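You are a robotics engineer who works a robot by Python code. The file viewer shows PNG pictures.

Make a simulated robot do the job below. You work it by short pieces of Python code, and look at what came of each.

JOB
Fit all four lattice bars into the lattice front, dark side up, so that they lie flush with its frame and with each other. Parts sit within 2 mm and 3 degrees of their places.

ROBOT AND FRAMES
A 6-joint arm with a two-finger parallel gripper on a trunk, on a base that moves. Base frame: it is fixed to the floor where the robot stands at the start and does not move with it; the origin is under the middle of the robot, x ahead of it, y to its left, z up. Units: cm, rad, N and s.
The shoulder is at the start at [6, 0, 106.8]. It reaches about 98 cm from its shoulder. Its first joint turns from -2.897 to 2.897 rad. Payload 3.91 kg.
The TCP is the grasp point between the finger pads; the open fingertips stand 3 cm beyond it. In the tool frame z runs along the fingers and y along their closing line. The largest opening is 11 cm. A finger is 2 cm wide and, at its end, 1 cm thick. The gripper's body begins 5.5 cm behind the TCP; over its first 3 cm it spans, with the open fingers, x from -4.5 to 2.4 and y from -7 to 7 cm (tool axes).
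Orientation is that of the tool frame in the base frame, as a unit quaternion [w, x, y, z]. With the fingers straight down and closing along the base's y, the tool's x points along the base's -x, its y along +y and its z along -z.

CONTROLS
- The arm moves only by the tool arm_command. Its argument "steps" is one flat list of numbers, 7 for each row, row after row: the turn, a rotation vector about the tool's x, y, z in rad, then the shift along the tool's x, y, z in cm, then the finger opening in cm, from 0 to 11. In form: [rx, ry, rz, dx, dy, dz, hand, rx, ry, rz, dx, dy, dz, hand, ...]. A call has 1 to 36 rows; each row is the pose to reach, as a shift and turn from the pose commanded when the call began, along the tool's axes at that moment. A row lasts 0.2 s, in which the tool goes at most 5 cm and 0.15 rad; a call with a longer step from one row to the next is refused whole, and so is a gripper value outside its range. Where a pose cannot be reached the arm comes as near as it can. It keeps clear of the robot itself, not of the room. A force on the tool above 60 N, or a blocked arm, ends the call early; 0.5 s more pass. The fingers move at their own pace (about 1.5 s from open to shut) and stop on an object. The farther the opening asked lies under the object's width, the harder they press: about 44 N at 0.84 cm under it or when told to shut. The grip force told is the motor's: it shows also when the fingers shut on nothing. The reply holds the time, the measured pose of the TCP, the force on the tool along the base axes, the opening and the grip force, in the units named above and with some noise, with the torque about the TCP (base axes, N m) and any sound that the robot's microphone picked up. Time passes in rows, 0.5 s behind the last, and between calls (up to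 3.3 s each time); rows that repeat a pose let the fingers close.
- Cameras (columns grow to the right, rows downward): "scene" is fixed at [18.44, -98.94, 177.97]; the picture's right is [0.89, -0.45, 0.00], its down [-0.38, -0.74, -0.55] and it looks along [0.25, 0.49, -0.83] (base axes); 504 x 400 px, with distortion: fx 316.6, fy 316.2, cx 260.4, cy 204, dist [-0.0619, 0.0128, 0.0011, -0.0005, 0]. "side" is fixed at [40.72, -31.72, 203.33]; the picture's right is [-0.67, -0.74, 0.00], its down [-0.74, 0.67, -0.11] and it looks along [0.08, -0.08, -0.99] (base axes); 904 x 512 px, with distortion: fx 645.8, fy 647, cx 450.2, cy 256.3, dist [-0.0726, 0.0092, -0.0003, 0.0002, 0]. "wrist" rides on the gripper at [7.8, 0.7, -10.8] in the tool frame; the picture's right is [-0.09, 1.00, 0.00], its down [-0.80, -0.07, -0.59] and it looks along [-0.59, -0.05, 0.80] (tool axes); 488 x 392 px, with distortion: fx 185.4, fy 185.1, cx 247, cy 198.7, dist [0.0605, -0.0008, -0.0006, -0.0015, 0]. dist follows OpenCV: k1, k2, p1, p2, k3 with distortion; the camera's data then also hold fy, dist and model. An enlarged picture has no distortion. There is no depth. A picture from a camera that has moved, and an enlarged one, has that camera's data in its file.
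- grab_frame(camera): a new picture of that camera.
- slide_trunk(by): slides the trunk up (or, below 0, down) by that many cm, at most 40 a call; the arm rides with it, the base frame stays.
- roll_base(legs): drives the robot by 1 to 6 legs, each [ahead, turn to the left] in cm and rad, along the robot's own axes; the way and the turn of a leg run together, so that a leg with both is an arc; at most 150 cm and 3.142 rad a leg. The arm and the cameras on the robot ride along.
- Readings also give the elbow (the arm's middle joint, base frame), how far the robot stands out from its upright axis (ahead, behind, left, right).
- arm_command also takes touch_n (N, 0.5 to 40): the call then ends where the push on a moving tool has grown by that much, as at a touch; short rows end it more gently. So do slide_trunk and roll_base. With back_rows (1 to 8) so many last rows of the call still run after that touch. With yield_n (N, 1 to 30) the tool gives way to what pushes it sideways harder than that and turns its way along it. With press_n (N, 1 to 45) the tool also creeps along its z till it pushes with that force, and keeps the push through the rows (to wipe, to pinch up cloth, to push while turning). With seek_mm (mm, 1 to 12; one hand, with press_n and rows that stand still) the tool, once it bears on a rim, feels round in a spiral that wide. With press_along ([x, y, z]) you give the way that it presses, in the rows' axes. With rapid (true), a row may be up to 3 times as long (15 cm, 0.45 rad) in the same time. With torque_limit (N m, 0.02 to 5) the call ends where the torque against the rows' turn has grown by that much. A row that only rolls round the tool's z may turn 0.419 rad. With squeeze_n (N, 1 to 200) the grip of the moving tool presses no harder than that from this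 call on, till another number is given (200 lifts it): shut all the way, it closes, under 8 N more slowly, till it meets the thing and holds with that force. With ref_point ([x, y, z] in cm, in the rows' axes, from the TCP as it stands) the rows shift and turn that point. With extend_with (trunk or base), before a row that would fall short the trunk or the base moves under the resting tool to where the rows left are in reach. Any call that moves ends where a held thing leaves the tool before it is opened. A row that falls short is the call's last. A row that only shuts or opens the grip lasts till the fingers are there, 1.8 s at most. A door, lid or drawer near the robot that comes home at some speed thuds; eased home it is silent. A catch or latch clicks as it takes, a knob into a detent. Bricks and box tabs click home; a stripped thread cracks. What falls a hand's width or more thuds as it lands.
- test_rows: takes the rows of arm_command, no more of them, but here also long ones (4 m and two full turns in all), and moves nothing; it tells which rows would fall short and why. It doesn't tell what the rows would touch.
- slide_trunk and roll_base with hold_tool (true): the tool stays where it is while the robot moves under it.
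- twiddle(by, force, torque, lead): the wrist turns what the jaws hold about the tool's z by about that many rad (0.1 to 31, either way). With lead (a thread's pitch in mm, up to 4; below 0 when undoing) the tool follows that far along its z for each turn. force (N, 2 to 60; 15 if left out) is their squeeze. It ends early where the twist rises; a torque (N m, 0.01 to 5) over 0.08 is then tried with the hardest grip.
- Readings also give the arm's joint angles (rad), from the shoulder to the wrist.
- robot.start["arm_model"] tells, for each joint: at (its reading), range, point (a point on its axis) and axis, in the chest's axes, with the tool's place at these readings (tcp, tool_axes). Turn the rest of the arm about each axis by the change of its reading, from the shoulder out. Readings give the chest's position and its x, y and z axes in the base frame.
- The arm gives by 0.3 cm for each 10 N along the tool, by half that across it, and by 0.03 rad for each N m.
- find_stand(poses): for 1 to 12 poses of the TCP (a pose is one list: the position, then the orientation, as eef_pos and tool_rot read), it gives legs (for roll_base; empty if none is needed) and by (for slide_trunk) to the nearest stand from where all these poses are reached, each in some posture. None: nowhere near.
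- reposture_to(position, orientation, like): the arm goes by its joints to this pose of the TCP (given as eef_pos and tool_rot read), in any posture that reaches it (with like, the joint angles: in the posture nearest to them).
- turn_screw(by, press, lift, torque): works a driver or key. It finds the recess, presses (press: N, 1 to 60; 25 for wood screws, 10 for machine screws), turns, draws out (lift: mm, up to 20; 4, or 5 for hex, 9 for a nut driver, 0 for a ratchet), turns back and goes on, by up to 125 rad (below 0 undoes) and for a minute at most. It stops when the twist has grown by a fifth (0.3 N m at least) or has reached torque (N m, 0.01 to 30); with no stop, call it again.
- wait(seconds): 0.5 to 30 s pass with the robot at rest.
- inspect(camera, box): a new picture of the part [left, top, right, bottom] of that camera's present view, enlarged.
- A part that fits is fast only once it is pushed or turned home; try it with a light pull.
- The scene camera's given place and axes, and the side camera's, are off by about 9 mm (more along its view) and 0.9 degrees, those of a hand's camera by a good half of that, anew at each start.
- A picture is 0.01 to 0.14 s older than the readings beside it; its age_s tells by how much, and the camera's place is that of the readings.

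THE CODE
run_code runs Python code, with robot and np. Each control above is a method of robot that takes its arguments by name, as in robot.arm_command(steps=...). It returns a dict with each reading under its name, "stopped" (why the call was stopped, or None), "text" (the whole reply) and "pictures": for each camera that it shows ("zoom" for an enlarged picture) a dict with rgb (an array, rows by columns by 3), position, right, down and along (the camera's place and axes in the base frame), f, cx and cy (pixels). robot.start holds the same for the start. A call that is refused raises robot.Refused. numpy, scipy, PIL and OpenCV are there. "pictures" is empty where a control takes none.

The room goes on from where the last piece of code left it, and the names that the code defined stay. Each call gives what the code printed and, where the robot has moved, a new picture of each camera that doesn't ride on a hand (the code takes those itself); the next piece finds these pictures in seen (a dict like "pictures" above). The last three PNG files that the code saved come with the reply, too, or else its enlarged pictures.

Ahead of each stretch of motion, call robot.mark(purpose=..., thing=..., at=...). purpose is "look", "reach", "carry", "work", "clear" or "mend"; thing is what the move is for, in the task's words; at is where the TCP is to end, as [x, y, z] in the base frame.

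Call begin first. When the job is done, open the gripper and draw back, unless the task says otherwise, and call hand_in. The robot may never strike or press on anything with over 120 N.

Request:
begin()

```text
The code runs in /workdir/runs/start0.
clock: 0.0
eef_pos: [44.15, 21.9, 108.43]
tool_rot: [-0.001, 0.0, 1.0, 0.001]
wrist_force: [-0.2, 1.0, -0.4]
wrist_torque: [0.01, 0.02, -0.04]
gripper_width: 11.0
grasp_force: 0.1
joint angles: [-0.52, 0.173, 0.0, 1.962, 0.0, 1.007, 0.52]
elbow: [15.09, 5.15, 145.7]
trunk travel left (down, up): [-49.3, 11.7]
robot x, y, heading: [-0.19, -0.16, 0.0]
stands out: [49.8, 26.0, 28.8, 26.3]
chest position: [-0.09, -0.07, 106.83]
chest axes: [[1.0, 0.0, -0.0001], [0.0, 1.0, 0.0], [0.0001, 0.0, 1.0]]
at 0 s; pictures: scene, side
```

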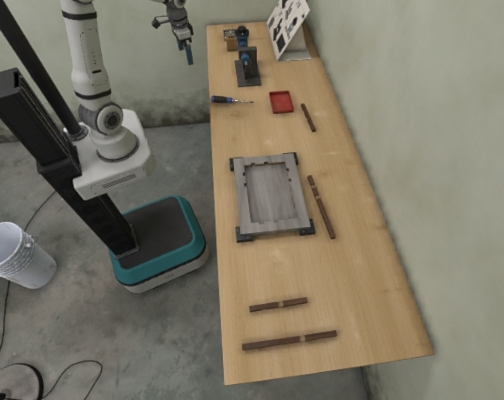

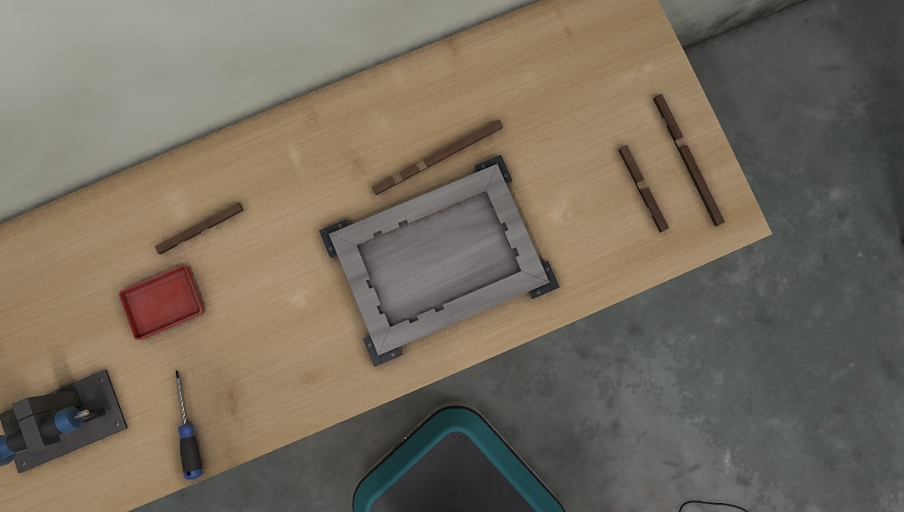

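```python
from PIL import Image
import cv2, json
print(robot.start.keys())
print(robot.start['arm_model'])
print(robot.start['text'])
def save(p,name):
    Image.fromarray(np.asarray(p['rgb']).astype(np.uint8)).save(name)
Z={}
def insp(cam,box,name):
    r=robot.inspect(camera=cam,box=box)
    p=r['pictures']['zoom']; Z[name]=p
    save(p,name+'.png')
    print(name,{k:(v if k!='rgb' else v.shape) for k,v in p.items()})
    return p
insp('side',[310,140,570,375],'frame')
insp('side',[360,105,520,215],'barA')
insp('side',[595,85,745,245],'barsCD')
```

```text
dict_keys(['stopped', 'text', 'clock', 'eef_pos', 'tool_rot', 'wrist_force', 'wrist_torque', 'gripper_width', 'grasp_force', 'joint angles', 'elbow', 'trunk travel left (down, up)', 'robot x, y, heading', 'stands out', 'chest position', 'chest axes', 'pictures', 'arm_model'])
{'at': [-0.51941, 0.17314, 0.0, 1.96088, 0.0, 1.0074, 0.51941], 'range': [[-2.86234, 2.86234], [-1.46608, 2.05949], [0.0, 0.0], [0.03491, 2.56563], [-2.86234, 2.86234], [-2.00713, 2.00713], [-3.00197, 3.00197]], 'point': [[5.99, 0.0, -15.98], [5.99, 0.0, 0.02], [7.78, 1.02, 11.84], [15.2, 5.26, 38.77], [25.64, 11.23, 35.64], [44.11, 21.8, 22.21], [44.11, 21.8, 15.21]], 'axis': [[0.0001, 0.0, -1.0], [-0.4964, 0.8681, 0.0], [0.0, 0.0, 0.0], [-0.4964, 0.8681, 0.0], [0.734, 0.4197, -0.5339], [-0.4964, 0.8681, 0.0], [0.0001, 0.0001, -1.0]], 'slides': [False, False, False, False, False, False, False], 'tcp': [44.11, 21.8, 1.71], 'tool_axes': [[-1.0, -0.0001, -0.0001], [-0.0001, 1.0, 0.0001], [0.0001, 0.0001, -1.0]]}
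clock: 0.0
eef_pos: [44.15, 21.9, 108.43]
tool_rot: [-0.001, 0.0, 1.0, 0.001]
wrist_force: [-0.2, 1.0, -0.4]
wrist_torque: [0.01, 0.02, -0.04]
gripper_width: 11.0
grasp_force: 0.1
joint angles: [-0.52, 0.173, 0.0, 1.962, 0.0, 1.007, 0.52]
elbow: [15.09, 5.15, 145.7]
trunk travel left (down, up): [-49.3, 11.7]
robot x, y, heading: [-0.19, -0.16, 0.0]
stands out: [49.8, 26.0, 28.8, 26.3]
chest position: [-0.09, -0.07, 106.83]
chest axes: [[1.0, 0.0, -0.0001], [0.0, 1.0, 0.0], [0.0001, 0.0, 1.0]]
frame {'position': array([ 40.72, -31.72, 203.33]), 'right': array([-0.6704, -0.742 ,  0.    ]), 'down': array([-0.7373,  0.666 , -0.1134]), 'along': array([ 0.0842, -0.076 , -0.9935]), 'f': 1403.9, 'cx': 474.4, 'cy': 253.6, 'age_s': 0.117, 'rgb': (513, 904, 3)}
barA {'position': array([ 40.72, -31.72, 203.33]), 'right': array([-0.6704, -0.742 ,  0.    ]), 'down': array([-0.7373,  0.666 , -0.1134]), 'along': array([ 0.0842, -0.076 , -0.9935]), 'f': 2995.0, 'cx': 499.5, 'cy': 704.0, 'age_s': 0.117, 'rgb': (513, 904, 3)}
barsCD {'position': array([ 40.72, -31.72, 203.33]), 'right': array([-0.6704, -0.742 ,  0.    ]), 'down': array([-0.7373,  0.666 , -0.1134]), 'along': array([ 0.0842, -0.076 , -0.9935]), 'f': 2031.0, 'cx': -249.5, 'cy': 548.5, 'age_s': 0.117, 'rgb': (513, 904, 3)}
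at 0 s; pictures: frame.png, barA.png, barsCD.png
```

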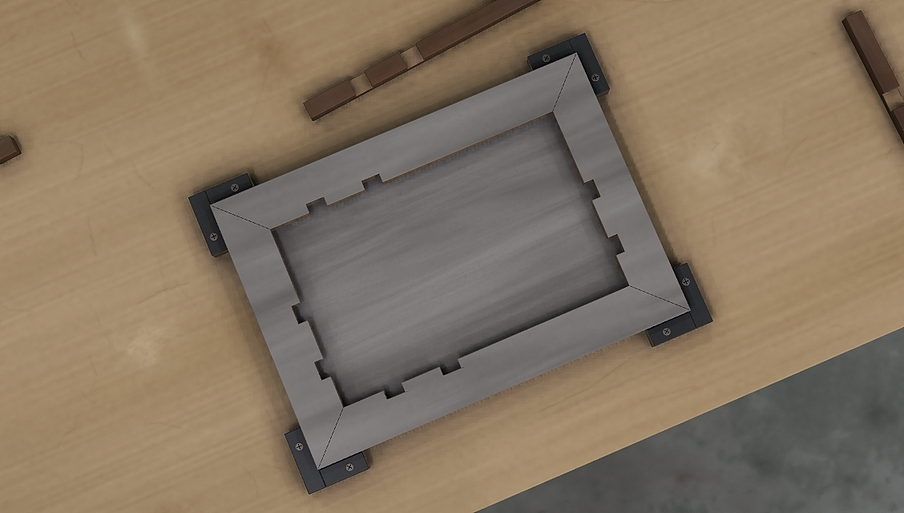

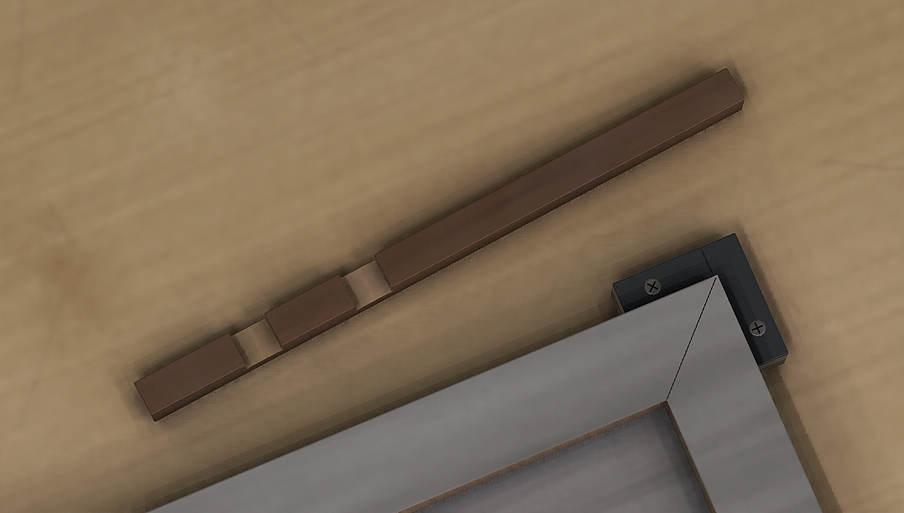

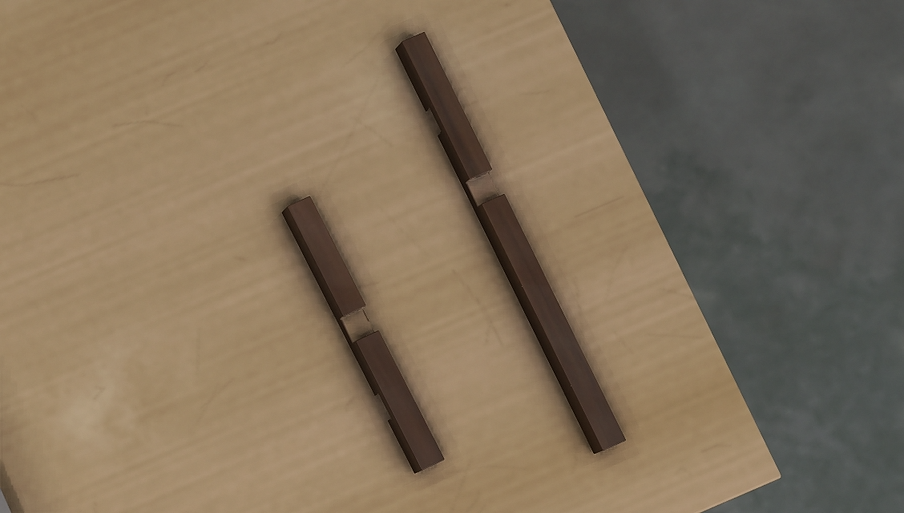

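```python
insp('side',[140,185,260,270],'barB')
insp('scene',[235,285,345,360],'s_CD')
insp('scene',[225,145,345,245],'s_frame')
```

```text
barB {'position': array([ 40.72, -31.72, 203.33]), 'right': array([-0.6704, -0.742 ,  0.    ]), 'down': array([-0.7373,  0.666 , -0.1134]), 'along': array([ 0.0842, -0.076 , -0.9935]), 'f': 3833.7, 'cx': 1957.8, 'cy': 429.9, 'age_s': 0.117, 'rgb': (513, 904, 3)}
s_CD {'position': array([ 18.44, -98.94, 177.97]), 'right': array([ 0.8926, -0.4508,  0.    ]), 'down': array([-0.3755, -0.7435, -0.5533]), 'along': array([ 0.2494,  0.4939, -0.833 ]), 'f': 1425.4, 'cx': 115.9, 'cy': -343.5, 'age_s': 0.085, 'rgb': (396, 504, 3)}
s_frame {'position': array([ 18.44, -98.94, 177.97]), 'right': array([ 0.8926, -0.4508,  0.    ]), 'down': array([-0.3755, -0.7435, -0.5533]), 'along': array([ 0.2494,  0.4939, -0.833 ]), 'f': 1242.0, 'cx': 154.4, 'cy': 233.5, 'age_s': 0.085, 'rgb': (396, 504, 3)}
at 0 s; pictures: barB.png, s_CD.png, s_frame.png
```

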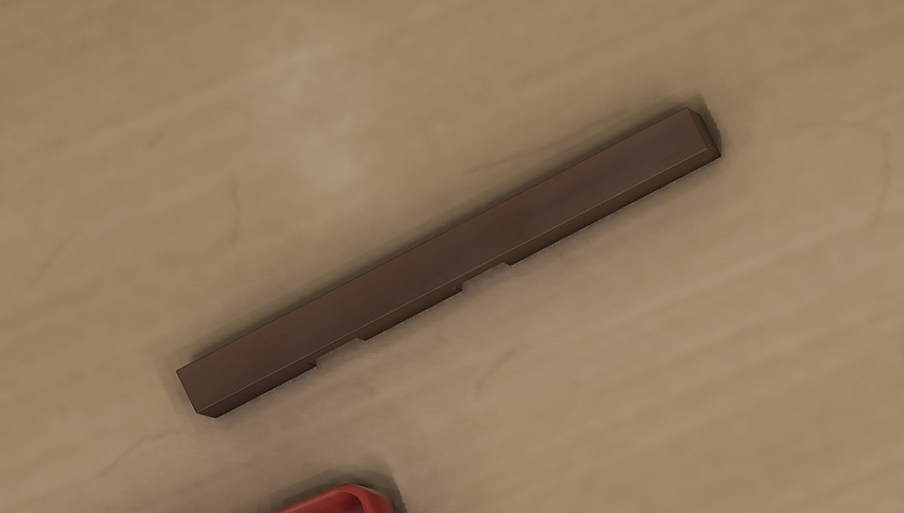

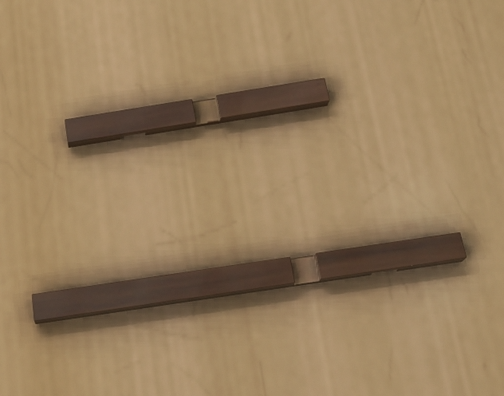

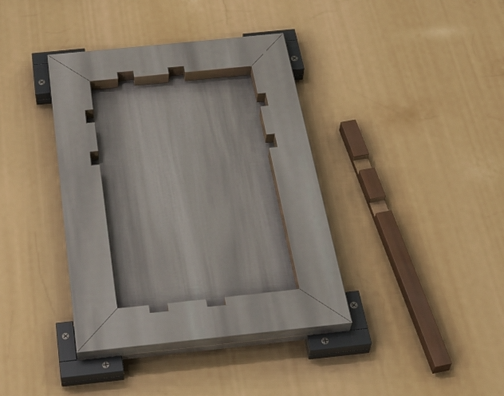

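```python
def ray(p,uv):
    d=np.array(p['along'])+np.array(p['right'])*(uv[0]-p['cx'])/p['f']+np.array(p['down'])*(uv[1]-p['cy'])/p['f']
    return np.array(p['position'],float),d/np.linalg.norm(d)
def tri(obs):
    A=np.zeros((3,3));b=np.zeros(3)
    for p,uv in obs:
        o,d=ray(p,uv);M=np.eye(3)-np.outer(d,d);A+=M;b+=M@o
    X=np.linalg.solve(A,b)
    return X,[np.linalg.norm(np.cross(X-ray(p,uv)[0],ray(p,uv)[1])) for p,uv in obs]
def onz(p,uv,z):
    o,d=ray(p,uv);return o+d*(z-o[2])/d[2]
for a,b in [((211,206),(283,33)),((577,53),(352,323)),((690,310),(78,351)),((318,469),(48,56))]:
    print(tri([(Z['frame'],a),(Z['s_frame'],b)]))
for a,b in [((287,208),(326,79)),((444,460),(66,140)),((425,32),(464,253)),((625,440),(34,318))]:
    print(tri([(Z['barsCD'],a),(Z['s_CD'],b)]))
r=robot.grab_frame(camera='wrist')
p=r['pictures']['wrist'];print({k:(v if k!='rgb' else v.shape) for k,v in p.items()})
print(r['text'])
Image.fromarray(p['rgb']).resize((976,784),Image.LANCZOS).save('w0.png')
insp('scene',[290,95,330,140],'s_B')
insp('scene',[300,170,345,245],'s_A')
```

```text
(array([ 69.34336736, -26.87330788,  83.54598069]), [np.float64(0.1918979791176944), np.float64(0.19189797911769843)])
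(array([ 57.81274375, -59.2300913 ,  83.87022156]), [np.float64(0.09469061123699365), np.float64(0.09469061123700531)])
(array([ 35.09653292, -51.20999482,  84.42497973]), [np.float64(0.14761297862802258), np.float64(0.14761297862801842)])
(array([ 46.45650417, -18.94794163,  83.68607979]), [np.float64(0.3388909478498723), np.float64(0.3388909478498773)])
(array([ 44.38320243, -79.18353299,  82.60376731]), [np.float64(0.15477837239392292), np.float64(0.15477837239392492)])
(array([ 26.95719538, -75.13677428,  83.46703527]), [np.float64(0.11779157990469219), np.float64(0.11779157990470111)])
(array([ 46.42123552, -92.64107443,  83.40765465]), [np.float64(0.43741297925658784), np.float64(0.4374129792565914)])
(array([ 20.61797562, -83.87325798,  83.78154696]), [np.float64(0.12235984430090122), np.float64(0.12235984430090004)])
{'position': array([ 36.36,  22.36, 119.23]), 'right': array([8.830e-02, 9.961e-01, 2.000e-04]), 'down': array([ 0.8009, -0.0711,  0.5945]), 'along': array([ 0.5922, -0.0524, -0.8041]), 'f': 185.4, 'cx': 247.0, 'cy': 198.7, 'fy': 185.1, 'dist': array([ 0.0605, -0.0008, -0.0006, -0.0015,  0.    ]), 'model': 'radial', 'age_s': 0.046, 'rgb': (392, 488, 3)}
taken
s_B {'position': array([ 18.44, -98.94, 177.97]), 'right': array([ 0.8926, -0.4508,  0.    ]), 'down': array([-0.3755, -0.7435, -0.5533]), 'along': array([ 0.2494,  0.4939, -0.833 ]), 'f': 2714.3, 'cx': -177.3, 'cy': 946.8, 'age_s': 0.085, 'rgb': (396, 504, 3)}
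s_A {'position': array([ 18.44, -98.94, 177.97]), 'right': array([ 0.8926, -0.4508,  0.    ]), 'down': array([-0.3755, -0.7435, -0.5533]), 'along': array([ 0.2494,  0.4939, -0.833 ]), 'f': 1658.3, 'cx': -74.8, 'cy': 179.2, 'age_s': 0.085, 'rgb': (396, 504, 3)}
at 0 s; pictures: w0.png, s_B.png, s_A.png
```

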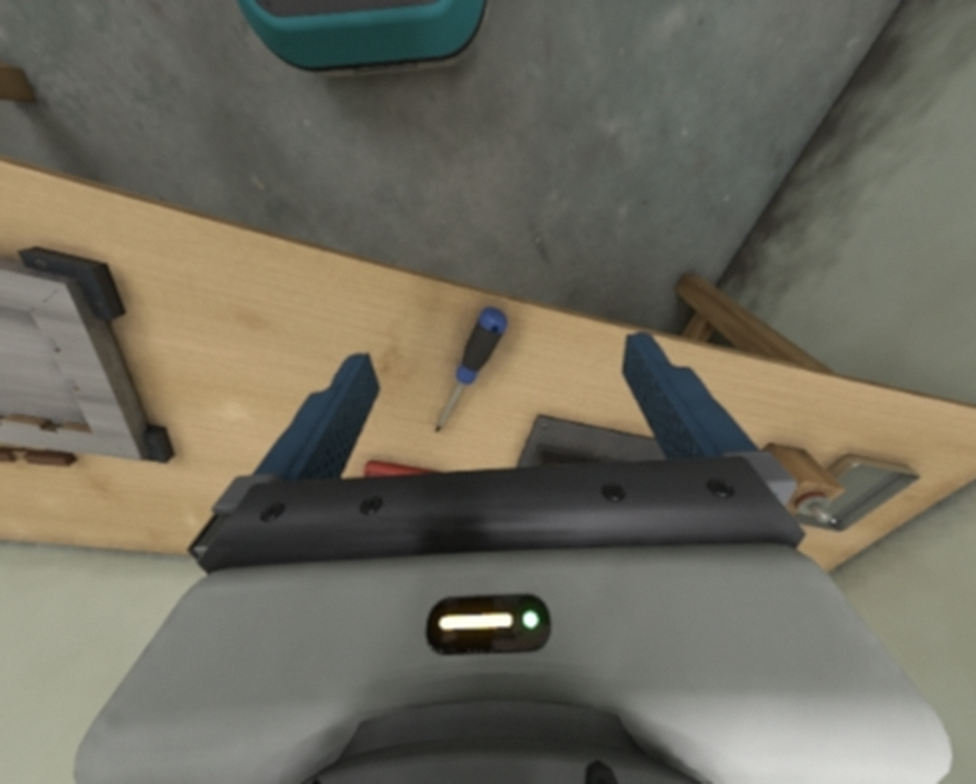

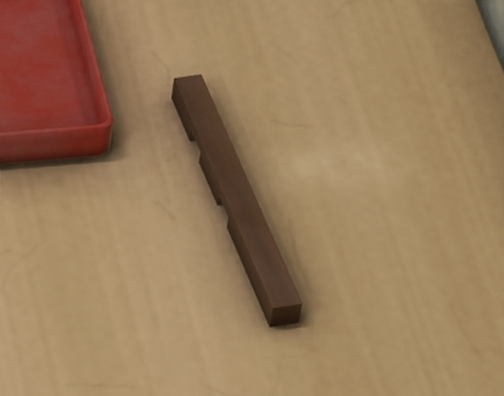

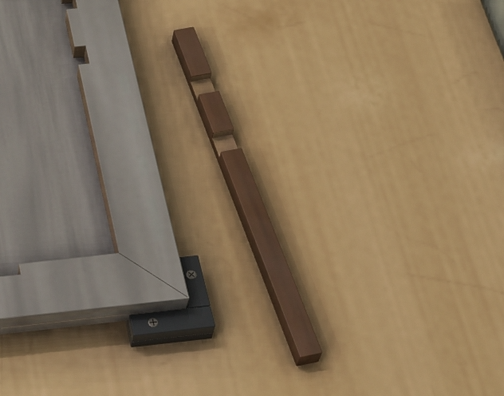

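```python
insp('side',[315,200,465,285],'f1')
insp('side',[340,270,490,355],'f2')
insp('side',[440,205,590,290],'f3')
```

```text
f1 {'position': array([ 40.72, -31.72, 203.33]), 'right': array([-0.6704, -0.742 ,  0.    ]), 'down': array([-0.7373,  0.666 , -0.1134]), 'along': array([ 0.0842, -0.076 , -0.9935]), 'f': 3877.6, 'cx': 814.9, 'cy': 339.5, 'age_s': 0.117, 'rgb': (513, 904, 3)}
f2 {'position': array([ 40.72, -31.72, 203.33]), 'right': array([-0.6704, -0.742 ,  0.    ]), 'down': array([-0.7373,  0.666 , -0.1134]), 'along': array([ 0.0842, -0.076 , -0.9935]), 'f': 3877.6, 'cx': 664.4, 'cy': -81.8, 'age_s': 0.117, 'rgb': (513, 904, 3)}
f3 {'position': array([ 40.72, -31.72, 203.33]), 'right': array([-0.6704, -0.742 ,  0.    ]), 'down': array([-0.7373,  0.666 , -0.1134]), 'along': array([ 0.0842, -0.076 , -0.9935]), 'f': 3877.6, 'cx': 61.3, 'cy': 309.3, 'age_s': 0.117, 'rgb': (513, 904, 3)}
at 0 s; pictures: f1.png, f2.png, f3.png
```

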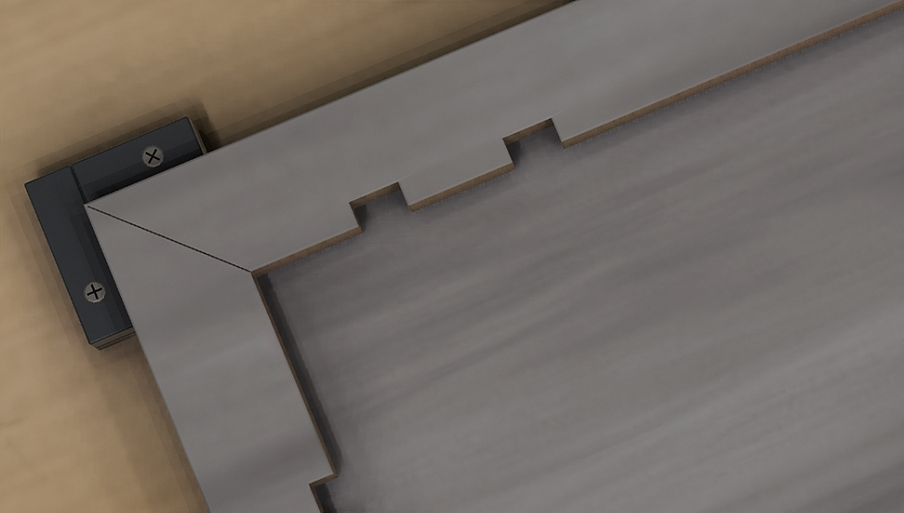

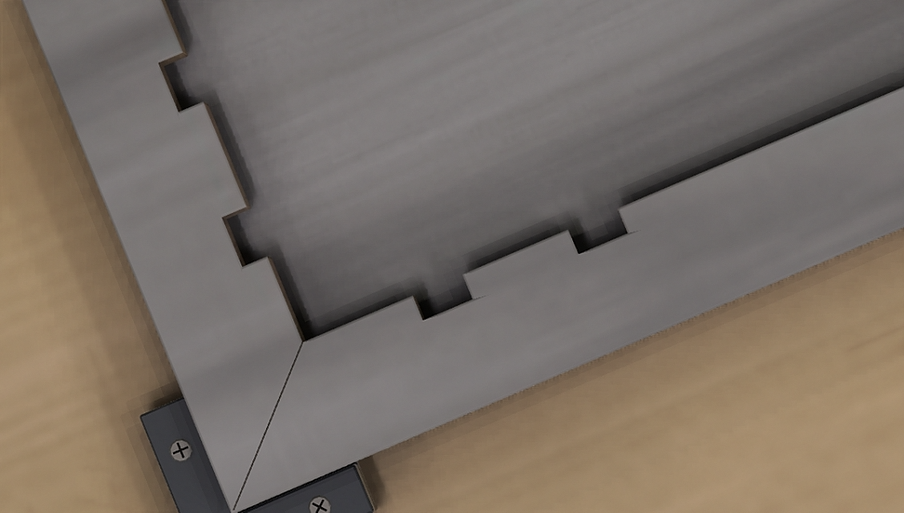

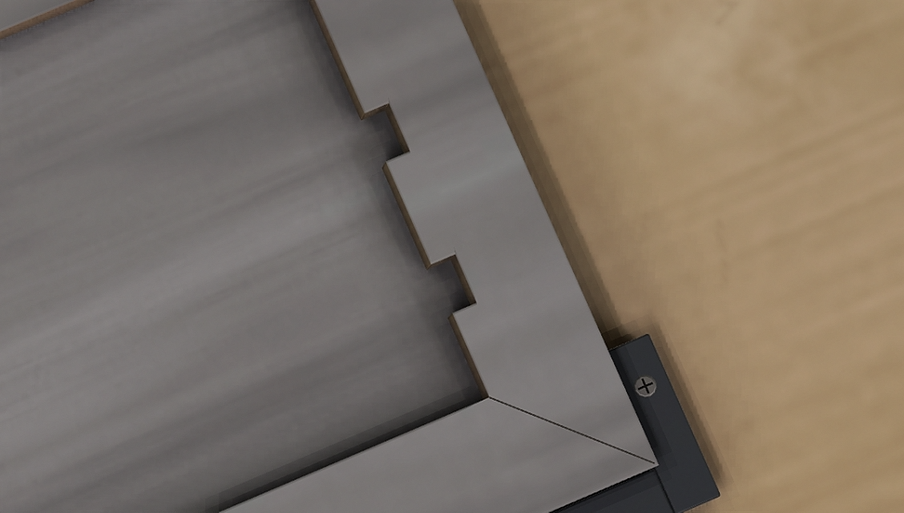

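```python
np.set_printoptions(precision=3,suppress=True,linewidth=150)
zf=83.8
FP={'oA':('f1',(86,204.5)),'iA':('f1',(251,271.5)),
 'S1f_a':('f1',(360,227.5)),'S1f_b':('f1',(350,202.5)),'S1f_c':('f1',(398.5,182)),'S1f_d':('f1',(409,206.5)),
 'S2f_a':('f1',(513,163)),'S2f_b':('f1',(503,138.5)),'S2f_c':('f1',(551.5,118)),'S2f_d':('f1',(562,142.5)),
 'L2l_a':('f2',(184,52)),'L2l_b':('f2',(159,63)),'L2l_c':('f2',(179,111)),'L2l_d':('f2',(203.5,101.5)),
 'L1l_a':('f2',(247,206.5)),'L1l_b':('f2',(222,217.5)),'L1l_c':('f2',(242.5,266.5)),'L1l_d':('f2',(267.5,256.5)),
 'iB':('f2',(302.5,341.5)),'oB':('f2',(232.5,513)),
 'S1n_a':('f2',(412.5,295.5)),'S1n_b':('f2',(423,320.5)),'S1n_c':('f2',(473,299.5)),'S1n_d':('f2',(463,274.5)),
 'S2n_a':('f2',(568.5,229.5)),'S2n_b':('f2',(579,254.5)),'S2n_c':('f2',(628.5,233.5)),'S2n_d':('f2',(618.5,208.5)),
 'L2r_a':('f3',(364.5,113.5)),'L2r_b':('f3',(389,103)),'L2r_c':('f3',(409.5,151.5)),'L2r_d':('f3',(385.5,162)),
 'L1r_a':('f3',(431,264.5)),'L1r_b':('f3',(455.5,254)),'L1r_c':('f3',(476.5,302.5)),'L1r_d':('f3',(452,313)),
 'iC':('f3',(488,397)),'oC':('f3',(658,464.5))}
W={k:onz(Z[n],uv,zf) for k,(n,uv) in FP.items()}
o=W['iB'];eu=W['iC']-o;eu/=np.linalg.norm(eu);ev=np.cross([0,0,1],eu)
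print(o,eu,ev,np.degrees(np.arctan2(eu[1],eu[0])))
for k,v in W.items(): print(k,v,np.array([(v-o)@eu,(v-o)@ev]))
insp('side',[362,113,512,198],'A6')
insp('side',[565,143,715,233],'C6')
insp('side',[610,85,760,170],'D6a')
```

```text
[ 48.596 -23.882  83.8  ] [-0.327 -0.945  0.   ] [ 0.945 -0.327  0.   ] -109.07305548024308
oA [ 69.214 -26.853  83.8  ] [-3.93  20.456]
iA [ 64.182 -29.282  83.8  ] [ 0.01  16.495]
S1f_a [ 62.948 -32.708  83.8  ] [ 3.652 16.448]
S1f_b [ 63.748 -32.997  83.8  ] [ 3.663 17.298]
S1f_c [ 63.219 -34.545  83.8  ] [ 5.299 17.304]
S1f_d [ 62.421 -34.277  83.8  ] [ 5.307 16.462]
S2f_a [ 61.275 -37.591  83.8  ] [ 8.813 16.462]
S2f_b [ 62.063 -37.873  83.8  ] [ 8.822 17.299]
S2f_c [ 61.532 -39.427  83.8  ] [10.464 17.305]
S2f_d [ 60.734 -39.155  83.8  ] [10.468 16.462]
L2l_a [ 57.715 -27.057  83.8  ] [0.021 9.656]
L2l_b [ 57.977 -26.259  83.8  ] [-0.819  9.642]
L2l_c [ 56.447 -25.739  83.8  ] [-0.811  8.026]
L2l_d [ 56.161 -26.493  83.8  ] [-0.004  8.002]
L1l_a [ 52.834 -25.351  83.8  ] [0.003 4.485]
L1l_b [ 53.097 -24.557  83.8  ] [-0.833  4.474]
L1l_c [ 51.547 -24.032  83.8  ] [-0.823  2.838]
L1l_d [ 51.262 -24.804  83.8  ] [0.    2.821]
iB [ 48.596 -23.882  83.8  ] [0. 0.]
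oB [ 46.132 -18.854  83.8  ] [-3.947 -3.972]
S1n_a [ 47.385 -27.317  83.8  ] [ 3.642 -0.023]
S1n_b [ 46.599 -27.048  83.8  ] [ 3.645 -0.853]
S1n_c [ 46.049 -28.613  83.8  ] [ 5.303 -0.862]
S1n_d [ 46.825 -28.894  83.8  ] [ 5.315 -0.037]
S2n_a [ 45.678 -32.219  83.8  ] [ 8.832 -0.034]
S2n_b [ 44.892 -31.946  83.8  ] [ 8.831 -0.866]
S2n_c [ 44.35  -33.505  83.8  ] [10.482 -0.868]
S2n_d [ 45.126 -33.79   83.8  ] [10.498 -0.042]
L2r_a [ 49.071 -52.007  83.8  ] [26.426  9.639]
L2r_b [ 48.802 -52.799  83.8  ] [27.262  9.644]
L2r_c [ 47.248 -52.236  83.8  ] [27.238  7.991]
L2r_d [ 47.506 -51.457  83.8  ] [26.417  7.98 ]
L1r_a [ 44.19  -50.325  83.8  ] [26.431  4.476]
L1r_b [ 43.921 -51.113  83.8  ] [27.264  4.48 ]
L1r_c [ 42.37  -50.567  83.8  ] [27.254  2.835]
L1r_d [ 42.639 -49.78   83.8  ] [26.423  2.832]
iC [ 39.97  -48.831  83.8  ] [26.398 -0.   ]
oC [ 34.915 -51.305  83.8  ] [30.388 -3.97 ]
A6 {'position': array([ 40.72, -31.72, 203.33]), 'right': array([-0.67 , -0.742,  0.   ]), 'down': array([-0.737,  0.666, -0.113]), 'along': array([ 0.084, -0.076, -0.994]), 'f': 3872.0, 'cx': 531.6, 'cy': 861.7, 'age_s': 0.117, 'rgb': (513, 904, 3)}
C6 {'position': array([ 40.72, -31.72, 203.33]), 'right': array([-0.67 , -0.742,  0.   ]), 'down': array([-0.737,  0.666, -0.113]), 'along': array([ 0.084, -0.076, -0.994]), 'f': 3623.0, 'cx': -624.1, 'cy': 643.3, 'age_s': 0.117, 'rgb': (513, 904, 3)}
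D6a {'position': array([ 40.72, -31.72, 203.33]), 'right': array([-0.67 , -0.742,  0.   ]), 'down': array([-0.737,  0.666, -0.113]), 'along': array([ 0.084, -0.076, -0.994]), 'f': 3746.2, 'cx': -932.3, 'cy': 1014.0, 'age_s': 0.117, 'rgb': (513, 904, 3)}
at 0 s; pictures: A6.png, C6.png, D6a.png
```

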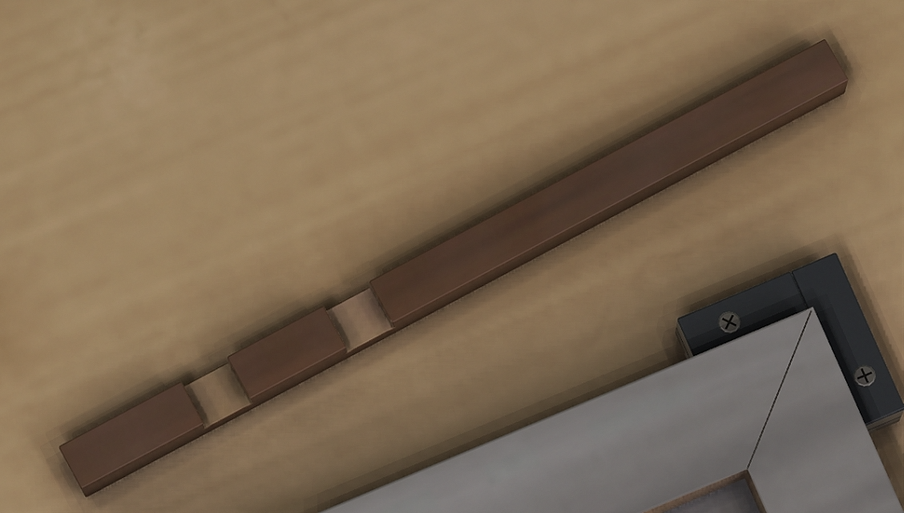

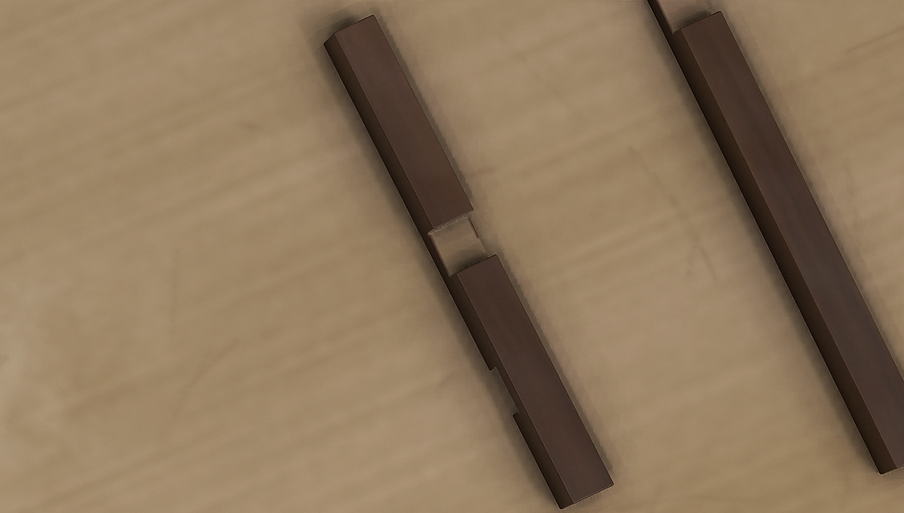

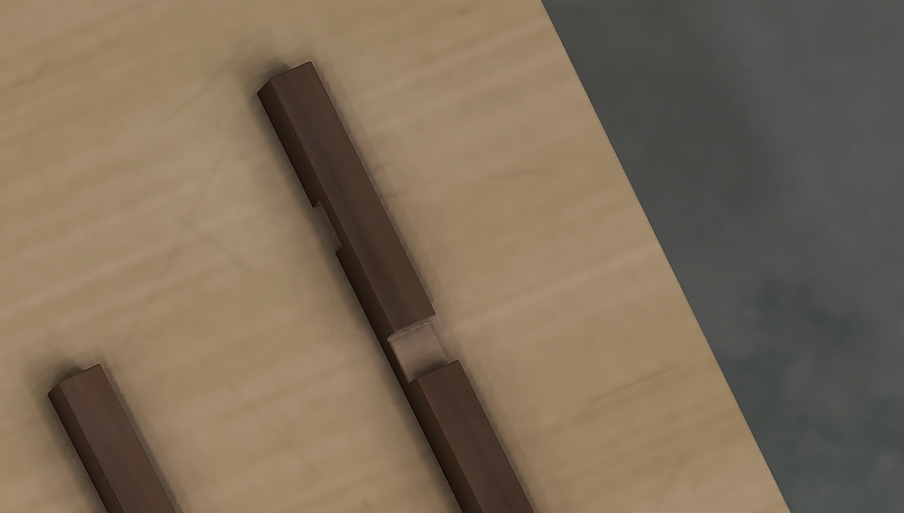

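```python
def crop(name,c,half=40,s=6):
    im=Z[name]['rgb'] if isinstance(name,str) else name
    M=np.array([[s,0,half*s-s*c[0]],[0,s,half*s-s*c[1]]],float)
    o=cv2.warpAffine(im,M,(2*half*s,2*half*s),flags=cv2.INTER_CUBIC)
    o=np.clip(255*(o/255.)**0.7*1.15,0,255).astype(np.uint8).copy()
    for k in range(-half//10,half//10+1):
        x=half*s+k*10*s
        cv2.line(o,(x,0),(x,8),(255,255,0),1);cv2.line(o,(0,x),(8,x),(255,255,0),1)
        cv2.putText(o,str(c[0]+k*10),(x-12,20),0,0.35,(255,255,0));cv2.putText(o,str(c[1]+k*10),(10,x+4),0,0.35,(255,255,0))
    return o
def sheet(items,fn,cols=3,**k):
    ims=[crop(n,c,**k) for n,c in items]
    while len(ims)%cols: ims.append(ims[0]*0)
    Image.fromarray(np.vstack([np.hstack(ims[i:i+cols]) for i in range(0,len(ims),cols)])).save(fn)
sheet([('A6',(80,470)),('A6',(220,390)),('A6',(360,320)),('A6',(830,70)),('C6',(350,40)),('C6',(460,240))],'sh1.png',half=50,s=4)
```

```text
at 0 s; pictures: sh1.png
```

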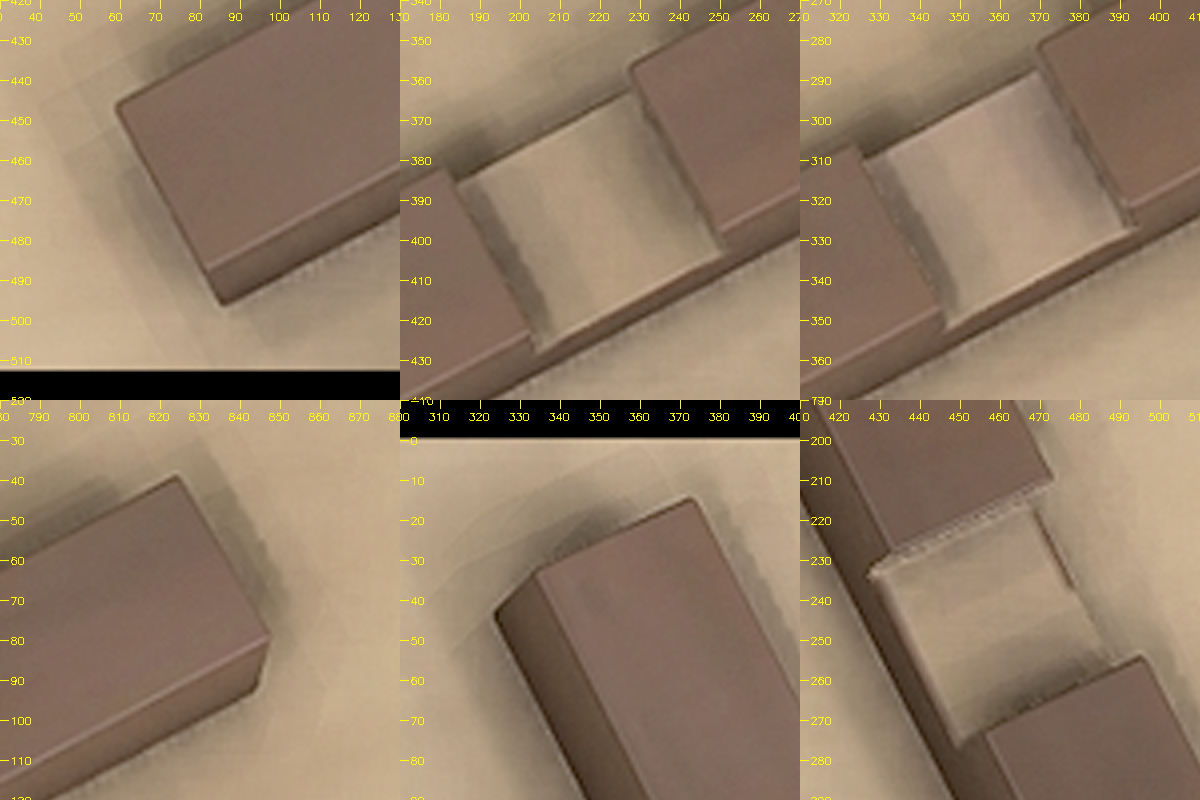

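```python
def showbar(n,pts,z):
    P=[onz(Z[n],uv,z) for uv in pts]
    a=(P[0]+P[1])/2;b=(P[2]+P[3])/2;e=(b-a)/np.linalg.norm(b-a);f=np.cross([0,0,1],e)
    print(n,'ends',a,b,'len',np.linalg.norm(b-a),'ang',np.degrees(np.arctan2(e[1],e[0])))
    for q in P: print('   ',np.array([(q-a)@e,(q-a)@f]))
    return a,b
showbar('A6',[(58.5,446),(82,488),(824.5,38.5),(847.5,79.5),(181,382),(203,423),(227,356.5),(249.5,398),(323.5,306),(346,347),(369,281),(391.5,322.5)],83.2)
insp('side',[650,150,800,235],'D6b')
insp('side',[125,185,275,270],'B6')
sheet([('C6',(585,480)),('C6',(505,395)),('D6a',(290,85)),('D6a',(330,230)),('D6a',(425,350)),('D6b',(410,430))],'sh1.png',half=50,s=4)
```

```text
A6 ends [ 69.989 -38.508  83.2  ] [ 63.551 -65.456  83.2  ] len 27.706668320306463 ang -103.43537205068543
    [-0.01   0.775]
    [ 0.01  -0.775]
    [27.713  0.767]
    [27.7   -0.767]
    [4.361 0.741]
    [ 4.348 -0.762]
    [6.028 0.77 ]
    [ 6.02  -0.756]
    [9.49  0.744]
    [ 9.485 -0.769]
    [11.143  0.767]
    [11.129 -0.762]
D6b {'position': array([ 40.72, -31.72, 203.33]), 'right': array([-0.67 , -0.742,  0.   ]), 'down': array([-0.737,  0.666, -0.113]), 'along': array([ 0.084, -0.076, -0.994]), 'f': 3723.7, 'cx': -1160.1, 'cy': 630.9, 'age_s': 0.117, 'rgb': (513, 904, 3)}
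B6 {'position': array([ 40.72, -31.72, 203.33]), 'right': array([-0.67 , -0.742,  0.   ]), 'down': array([-0.737,  0.666, -0.113]), 'along': array([ 0.084, -0.076, -0.994]), 'f': 3754.3, 'cx': 1928.3, 'cy': 426.5, 'age_s': 0.117, 'rgb': (513, 904, 3)}
at 0 s; pictures: D6b.png, B6.png, sh1.png
```

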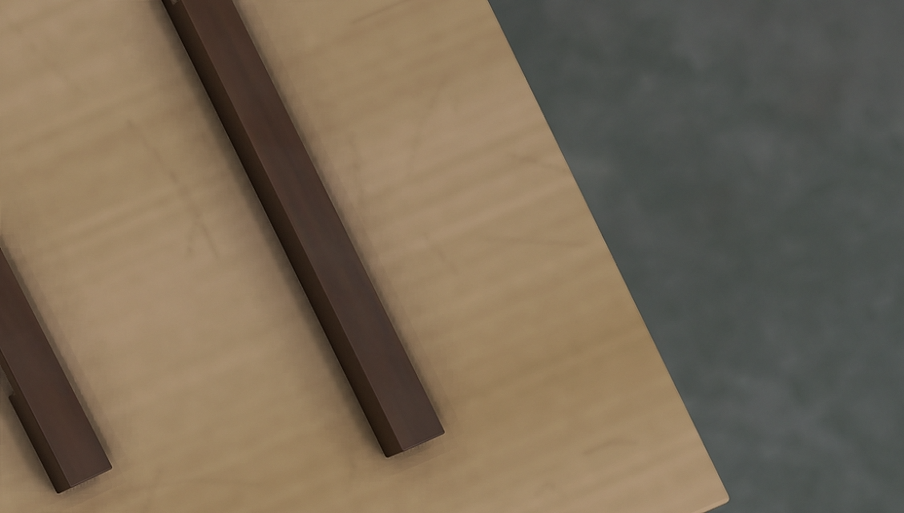

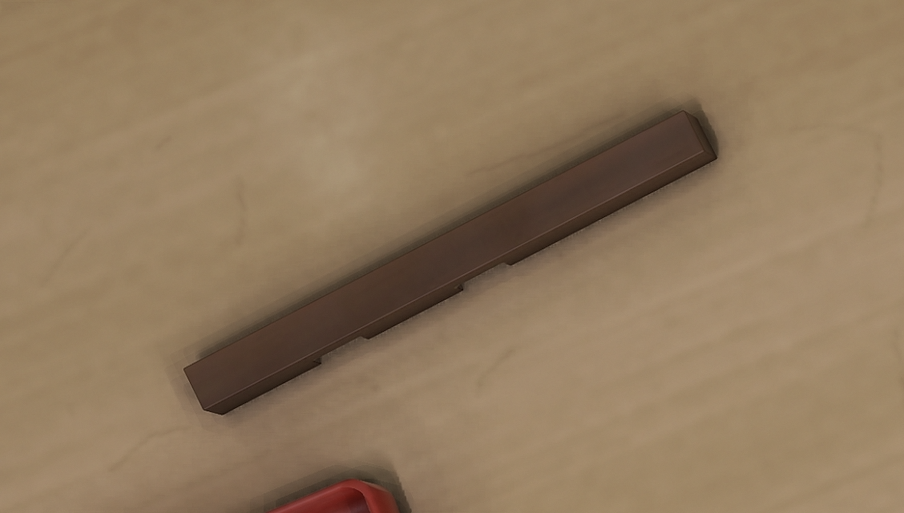

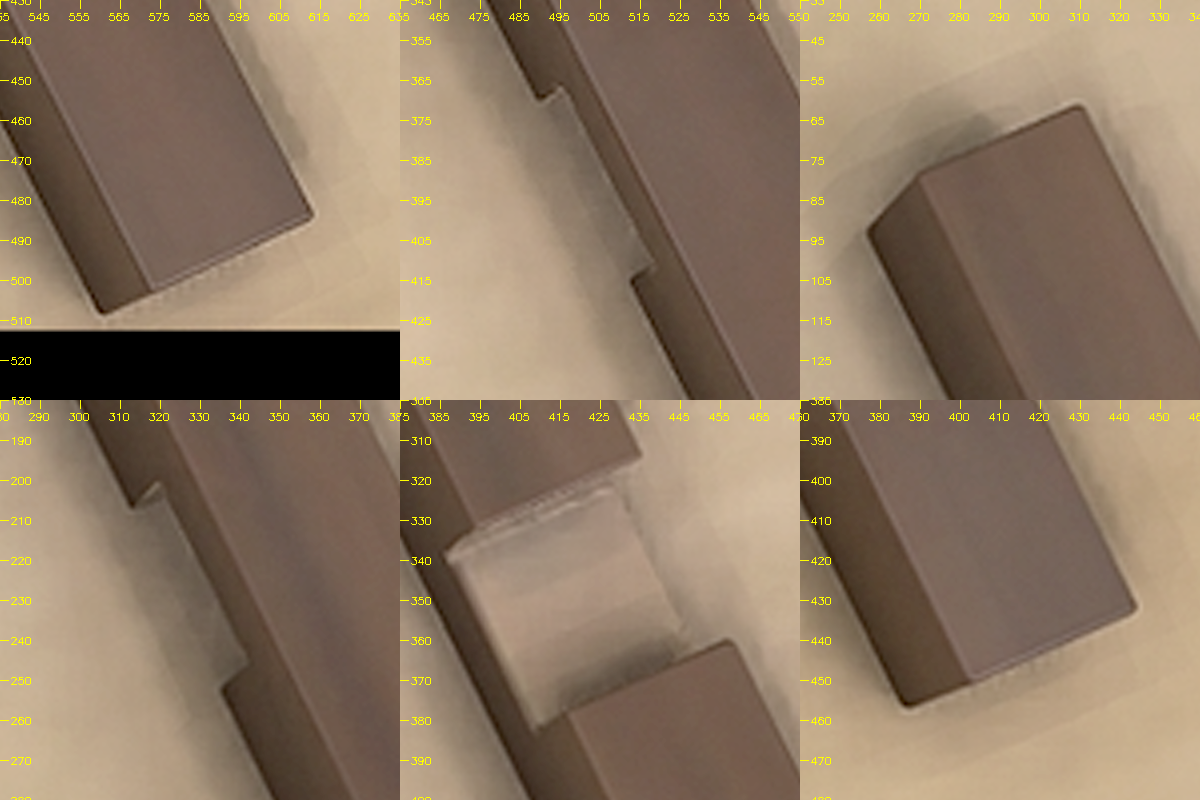

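```python
import time,os
print(os.cpu_count())
def zoom(cam,box,name):
    r=robot.inspect(camera=cam,box=[int(b) for b in box])
    p=r['pictures']['zoom'];p['cam']=cam;Z[name]=p;return p
for k in Z: Z[k]['cam']='scene' if k.startswith('s_') else 'side'
zoom('side',[420,145,570,230],'f4')
zoom('scene',[226,146,310,212],'s_f1')
zoom('scene',[230,185,314,251],'s_f2')
zoom('scene',[236,288,320,354],'s_c1')
zoom('scene',[266,288,350,354],'s_c2')
zoom('scene',[280,173,364,239],'s_a1')
zoom('scene',[266,85,350,151],'s_b1')
showbar('C6',[(334,33.5),(373.5,14),(573,503),(614,484),(433,229),(473,210),(456,273),(496,253.5)],82.3)
P=[onz(Z['D6a'],(270,78),82.3),onz(Z['D6a'],(311,60.5),82.3),onz(Z['D6b'],(403,450),82.3),onz(Z['D6b'],(444.5,432),82.3)];print(P)
showbar('B6',[(183,368),(203,409),(684,111),(704,151)],82.3)
Image.fromarray(np.vstack([np.hstack([Z['s_f1']['rgb'],Z['s_f2']['rgb'],Z['s_a1']['rgb']]),np.hstack([Z['s_c1']['rgb'],Z['s_c2']['rgb'],Z['s_b1']['rgb']])])).save('sh1.png')
# table edge
for uv in [(130,511),(771,234),(660,0),(0,223)]:
    p=robot.start['pictures']['side']
    K=np.array([[645.8,0,450.2],[0,647,256.3],[0,0,1]]);n=cv2.undistortPoints(np.array([[uv]],float),K,np.array([-0.0726,0.0092,-0.0003,0.0002,0]))[0,0]
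    print(onz(dict(p,f=1,cx=0,cy=0),n,81.3))
```

```text
2
C6 ends [ 44.365 -80.196  82.3  ] [ 27.18  -74.916  82.3  ] len 17.978152561730873 ang 162.9200850195686
    [ 0.02  -0.768]
    [-0.02   0.768]
    [17.974 -0.776]
    [17.982  0.776]
    [ 7.554 -0.788]
    [7.541 0.747]
    [ 9.247 -0.77 ]
    [9.22  0.771]
[array([ 47.399, -91.979,  82.3  ]), array([ 46.914, -93.421,  82.3  ]), array([ 20.949, -83.149,  82.3  ]), array([ 20.459, -84.586,  82.3  ])]
B6 ends [89.693  0.017 82.3  ] [ 85.298 -17.519  82.3  ] len 18.078507915747547 ang -104.06703000309302
    [-0.003  0.762]
    [ 0.003 -0.762]
    [18.08   0.753]
    [18.077 -0.753]
[55.699 35.605 81.3  ]
[ 12.478 -90.243  81.3  ]
[  61.305 -107.742   81.3  ]
[115.888  20.82   81.3  ]
at 0 s; pictures: sh1.png
```

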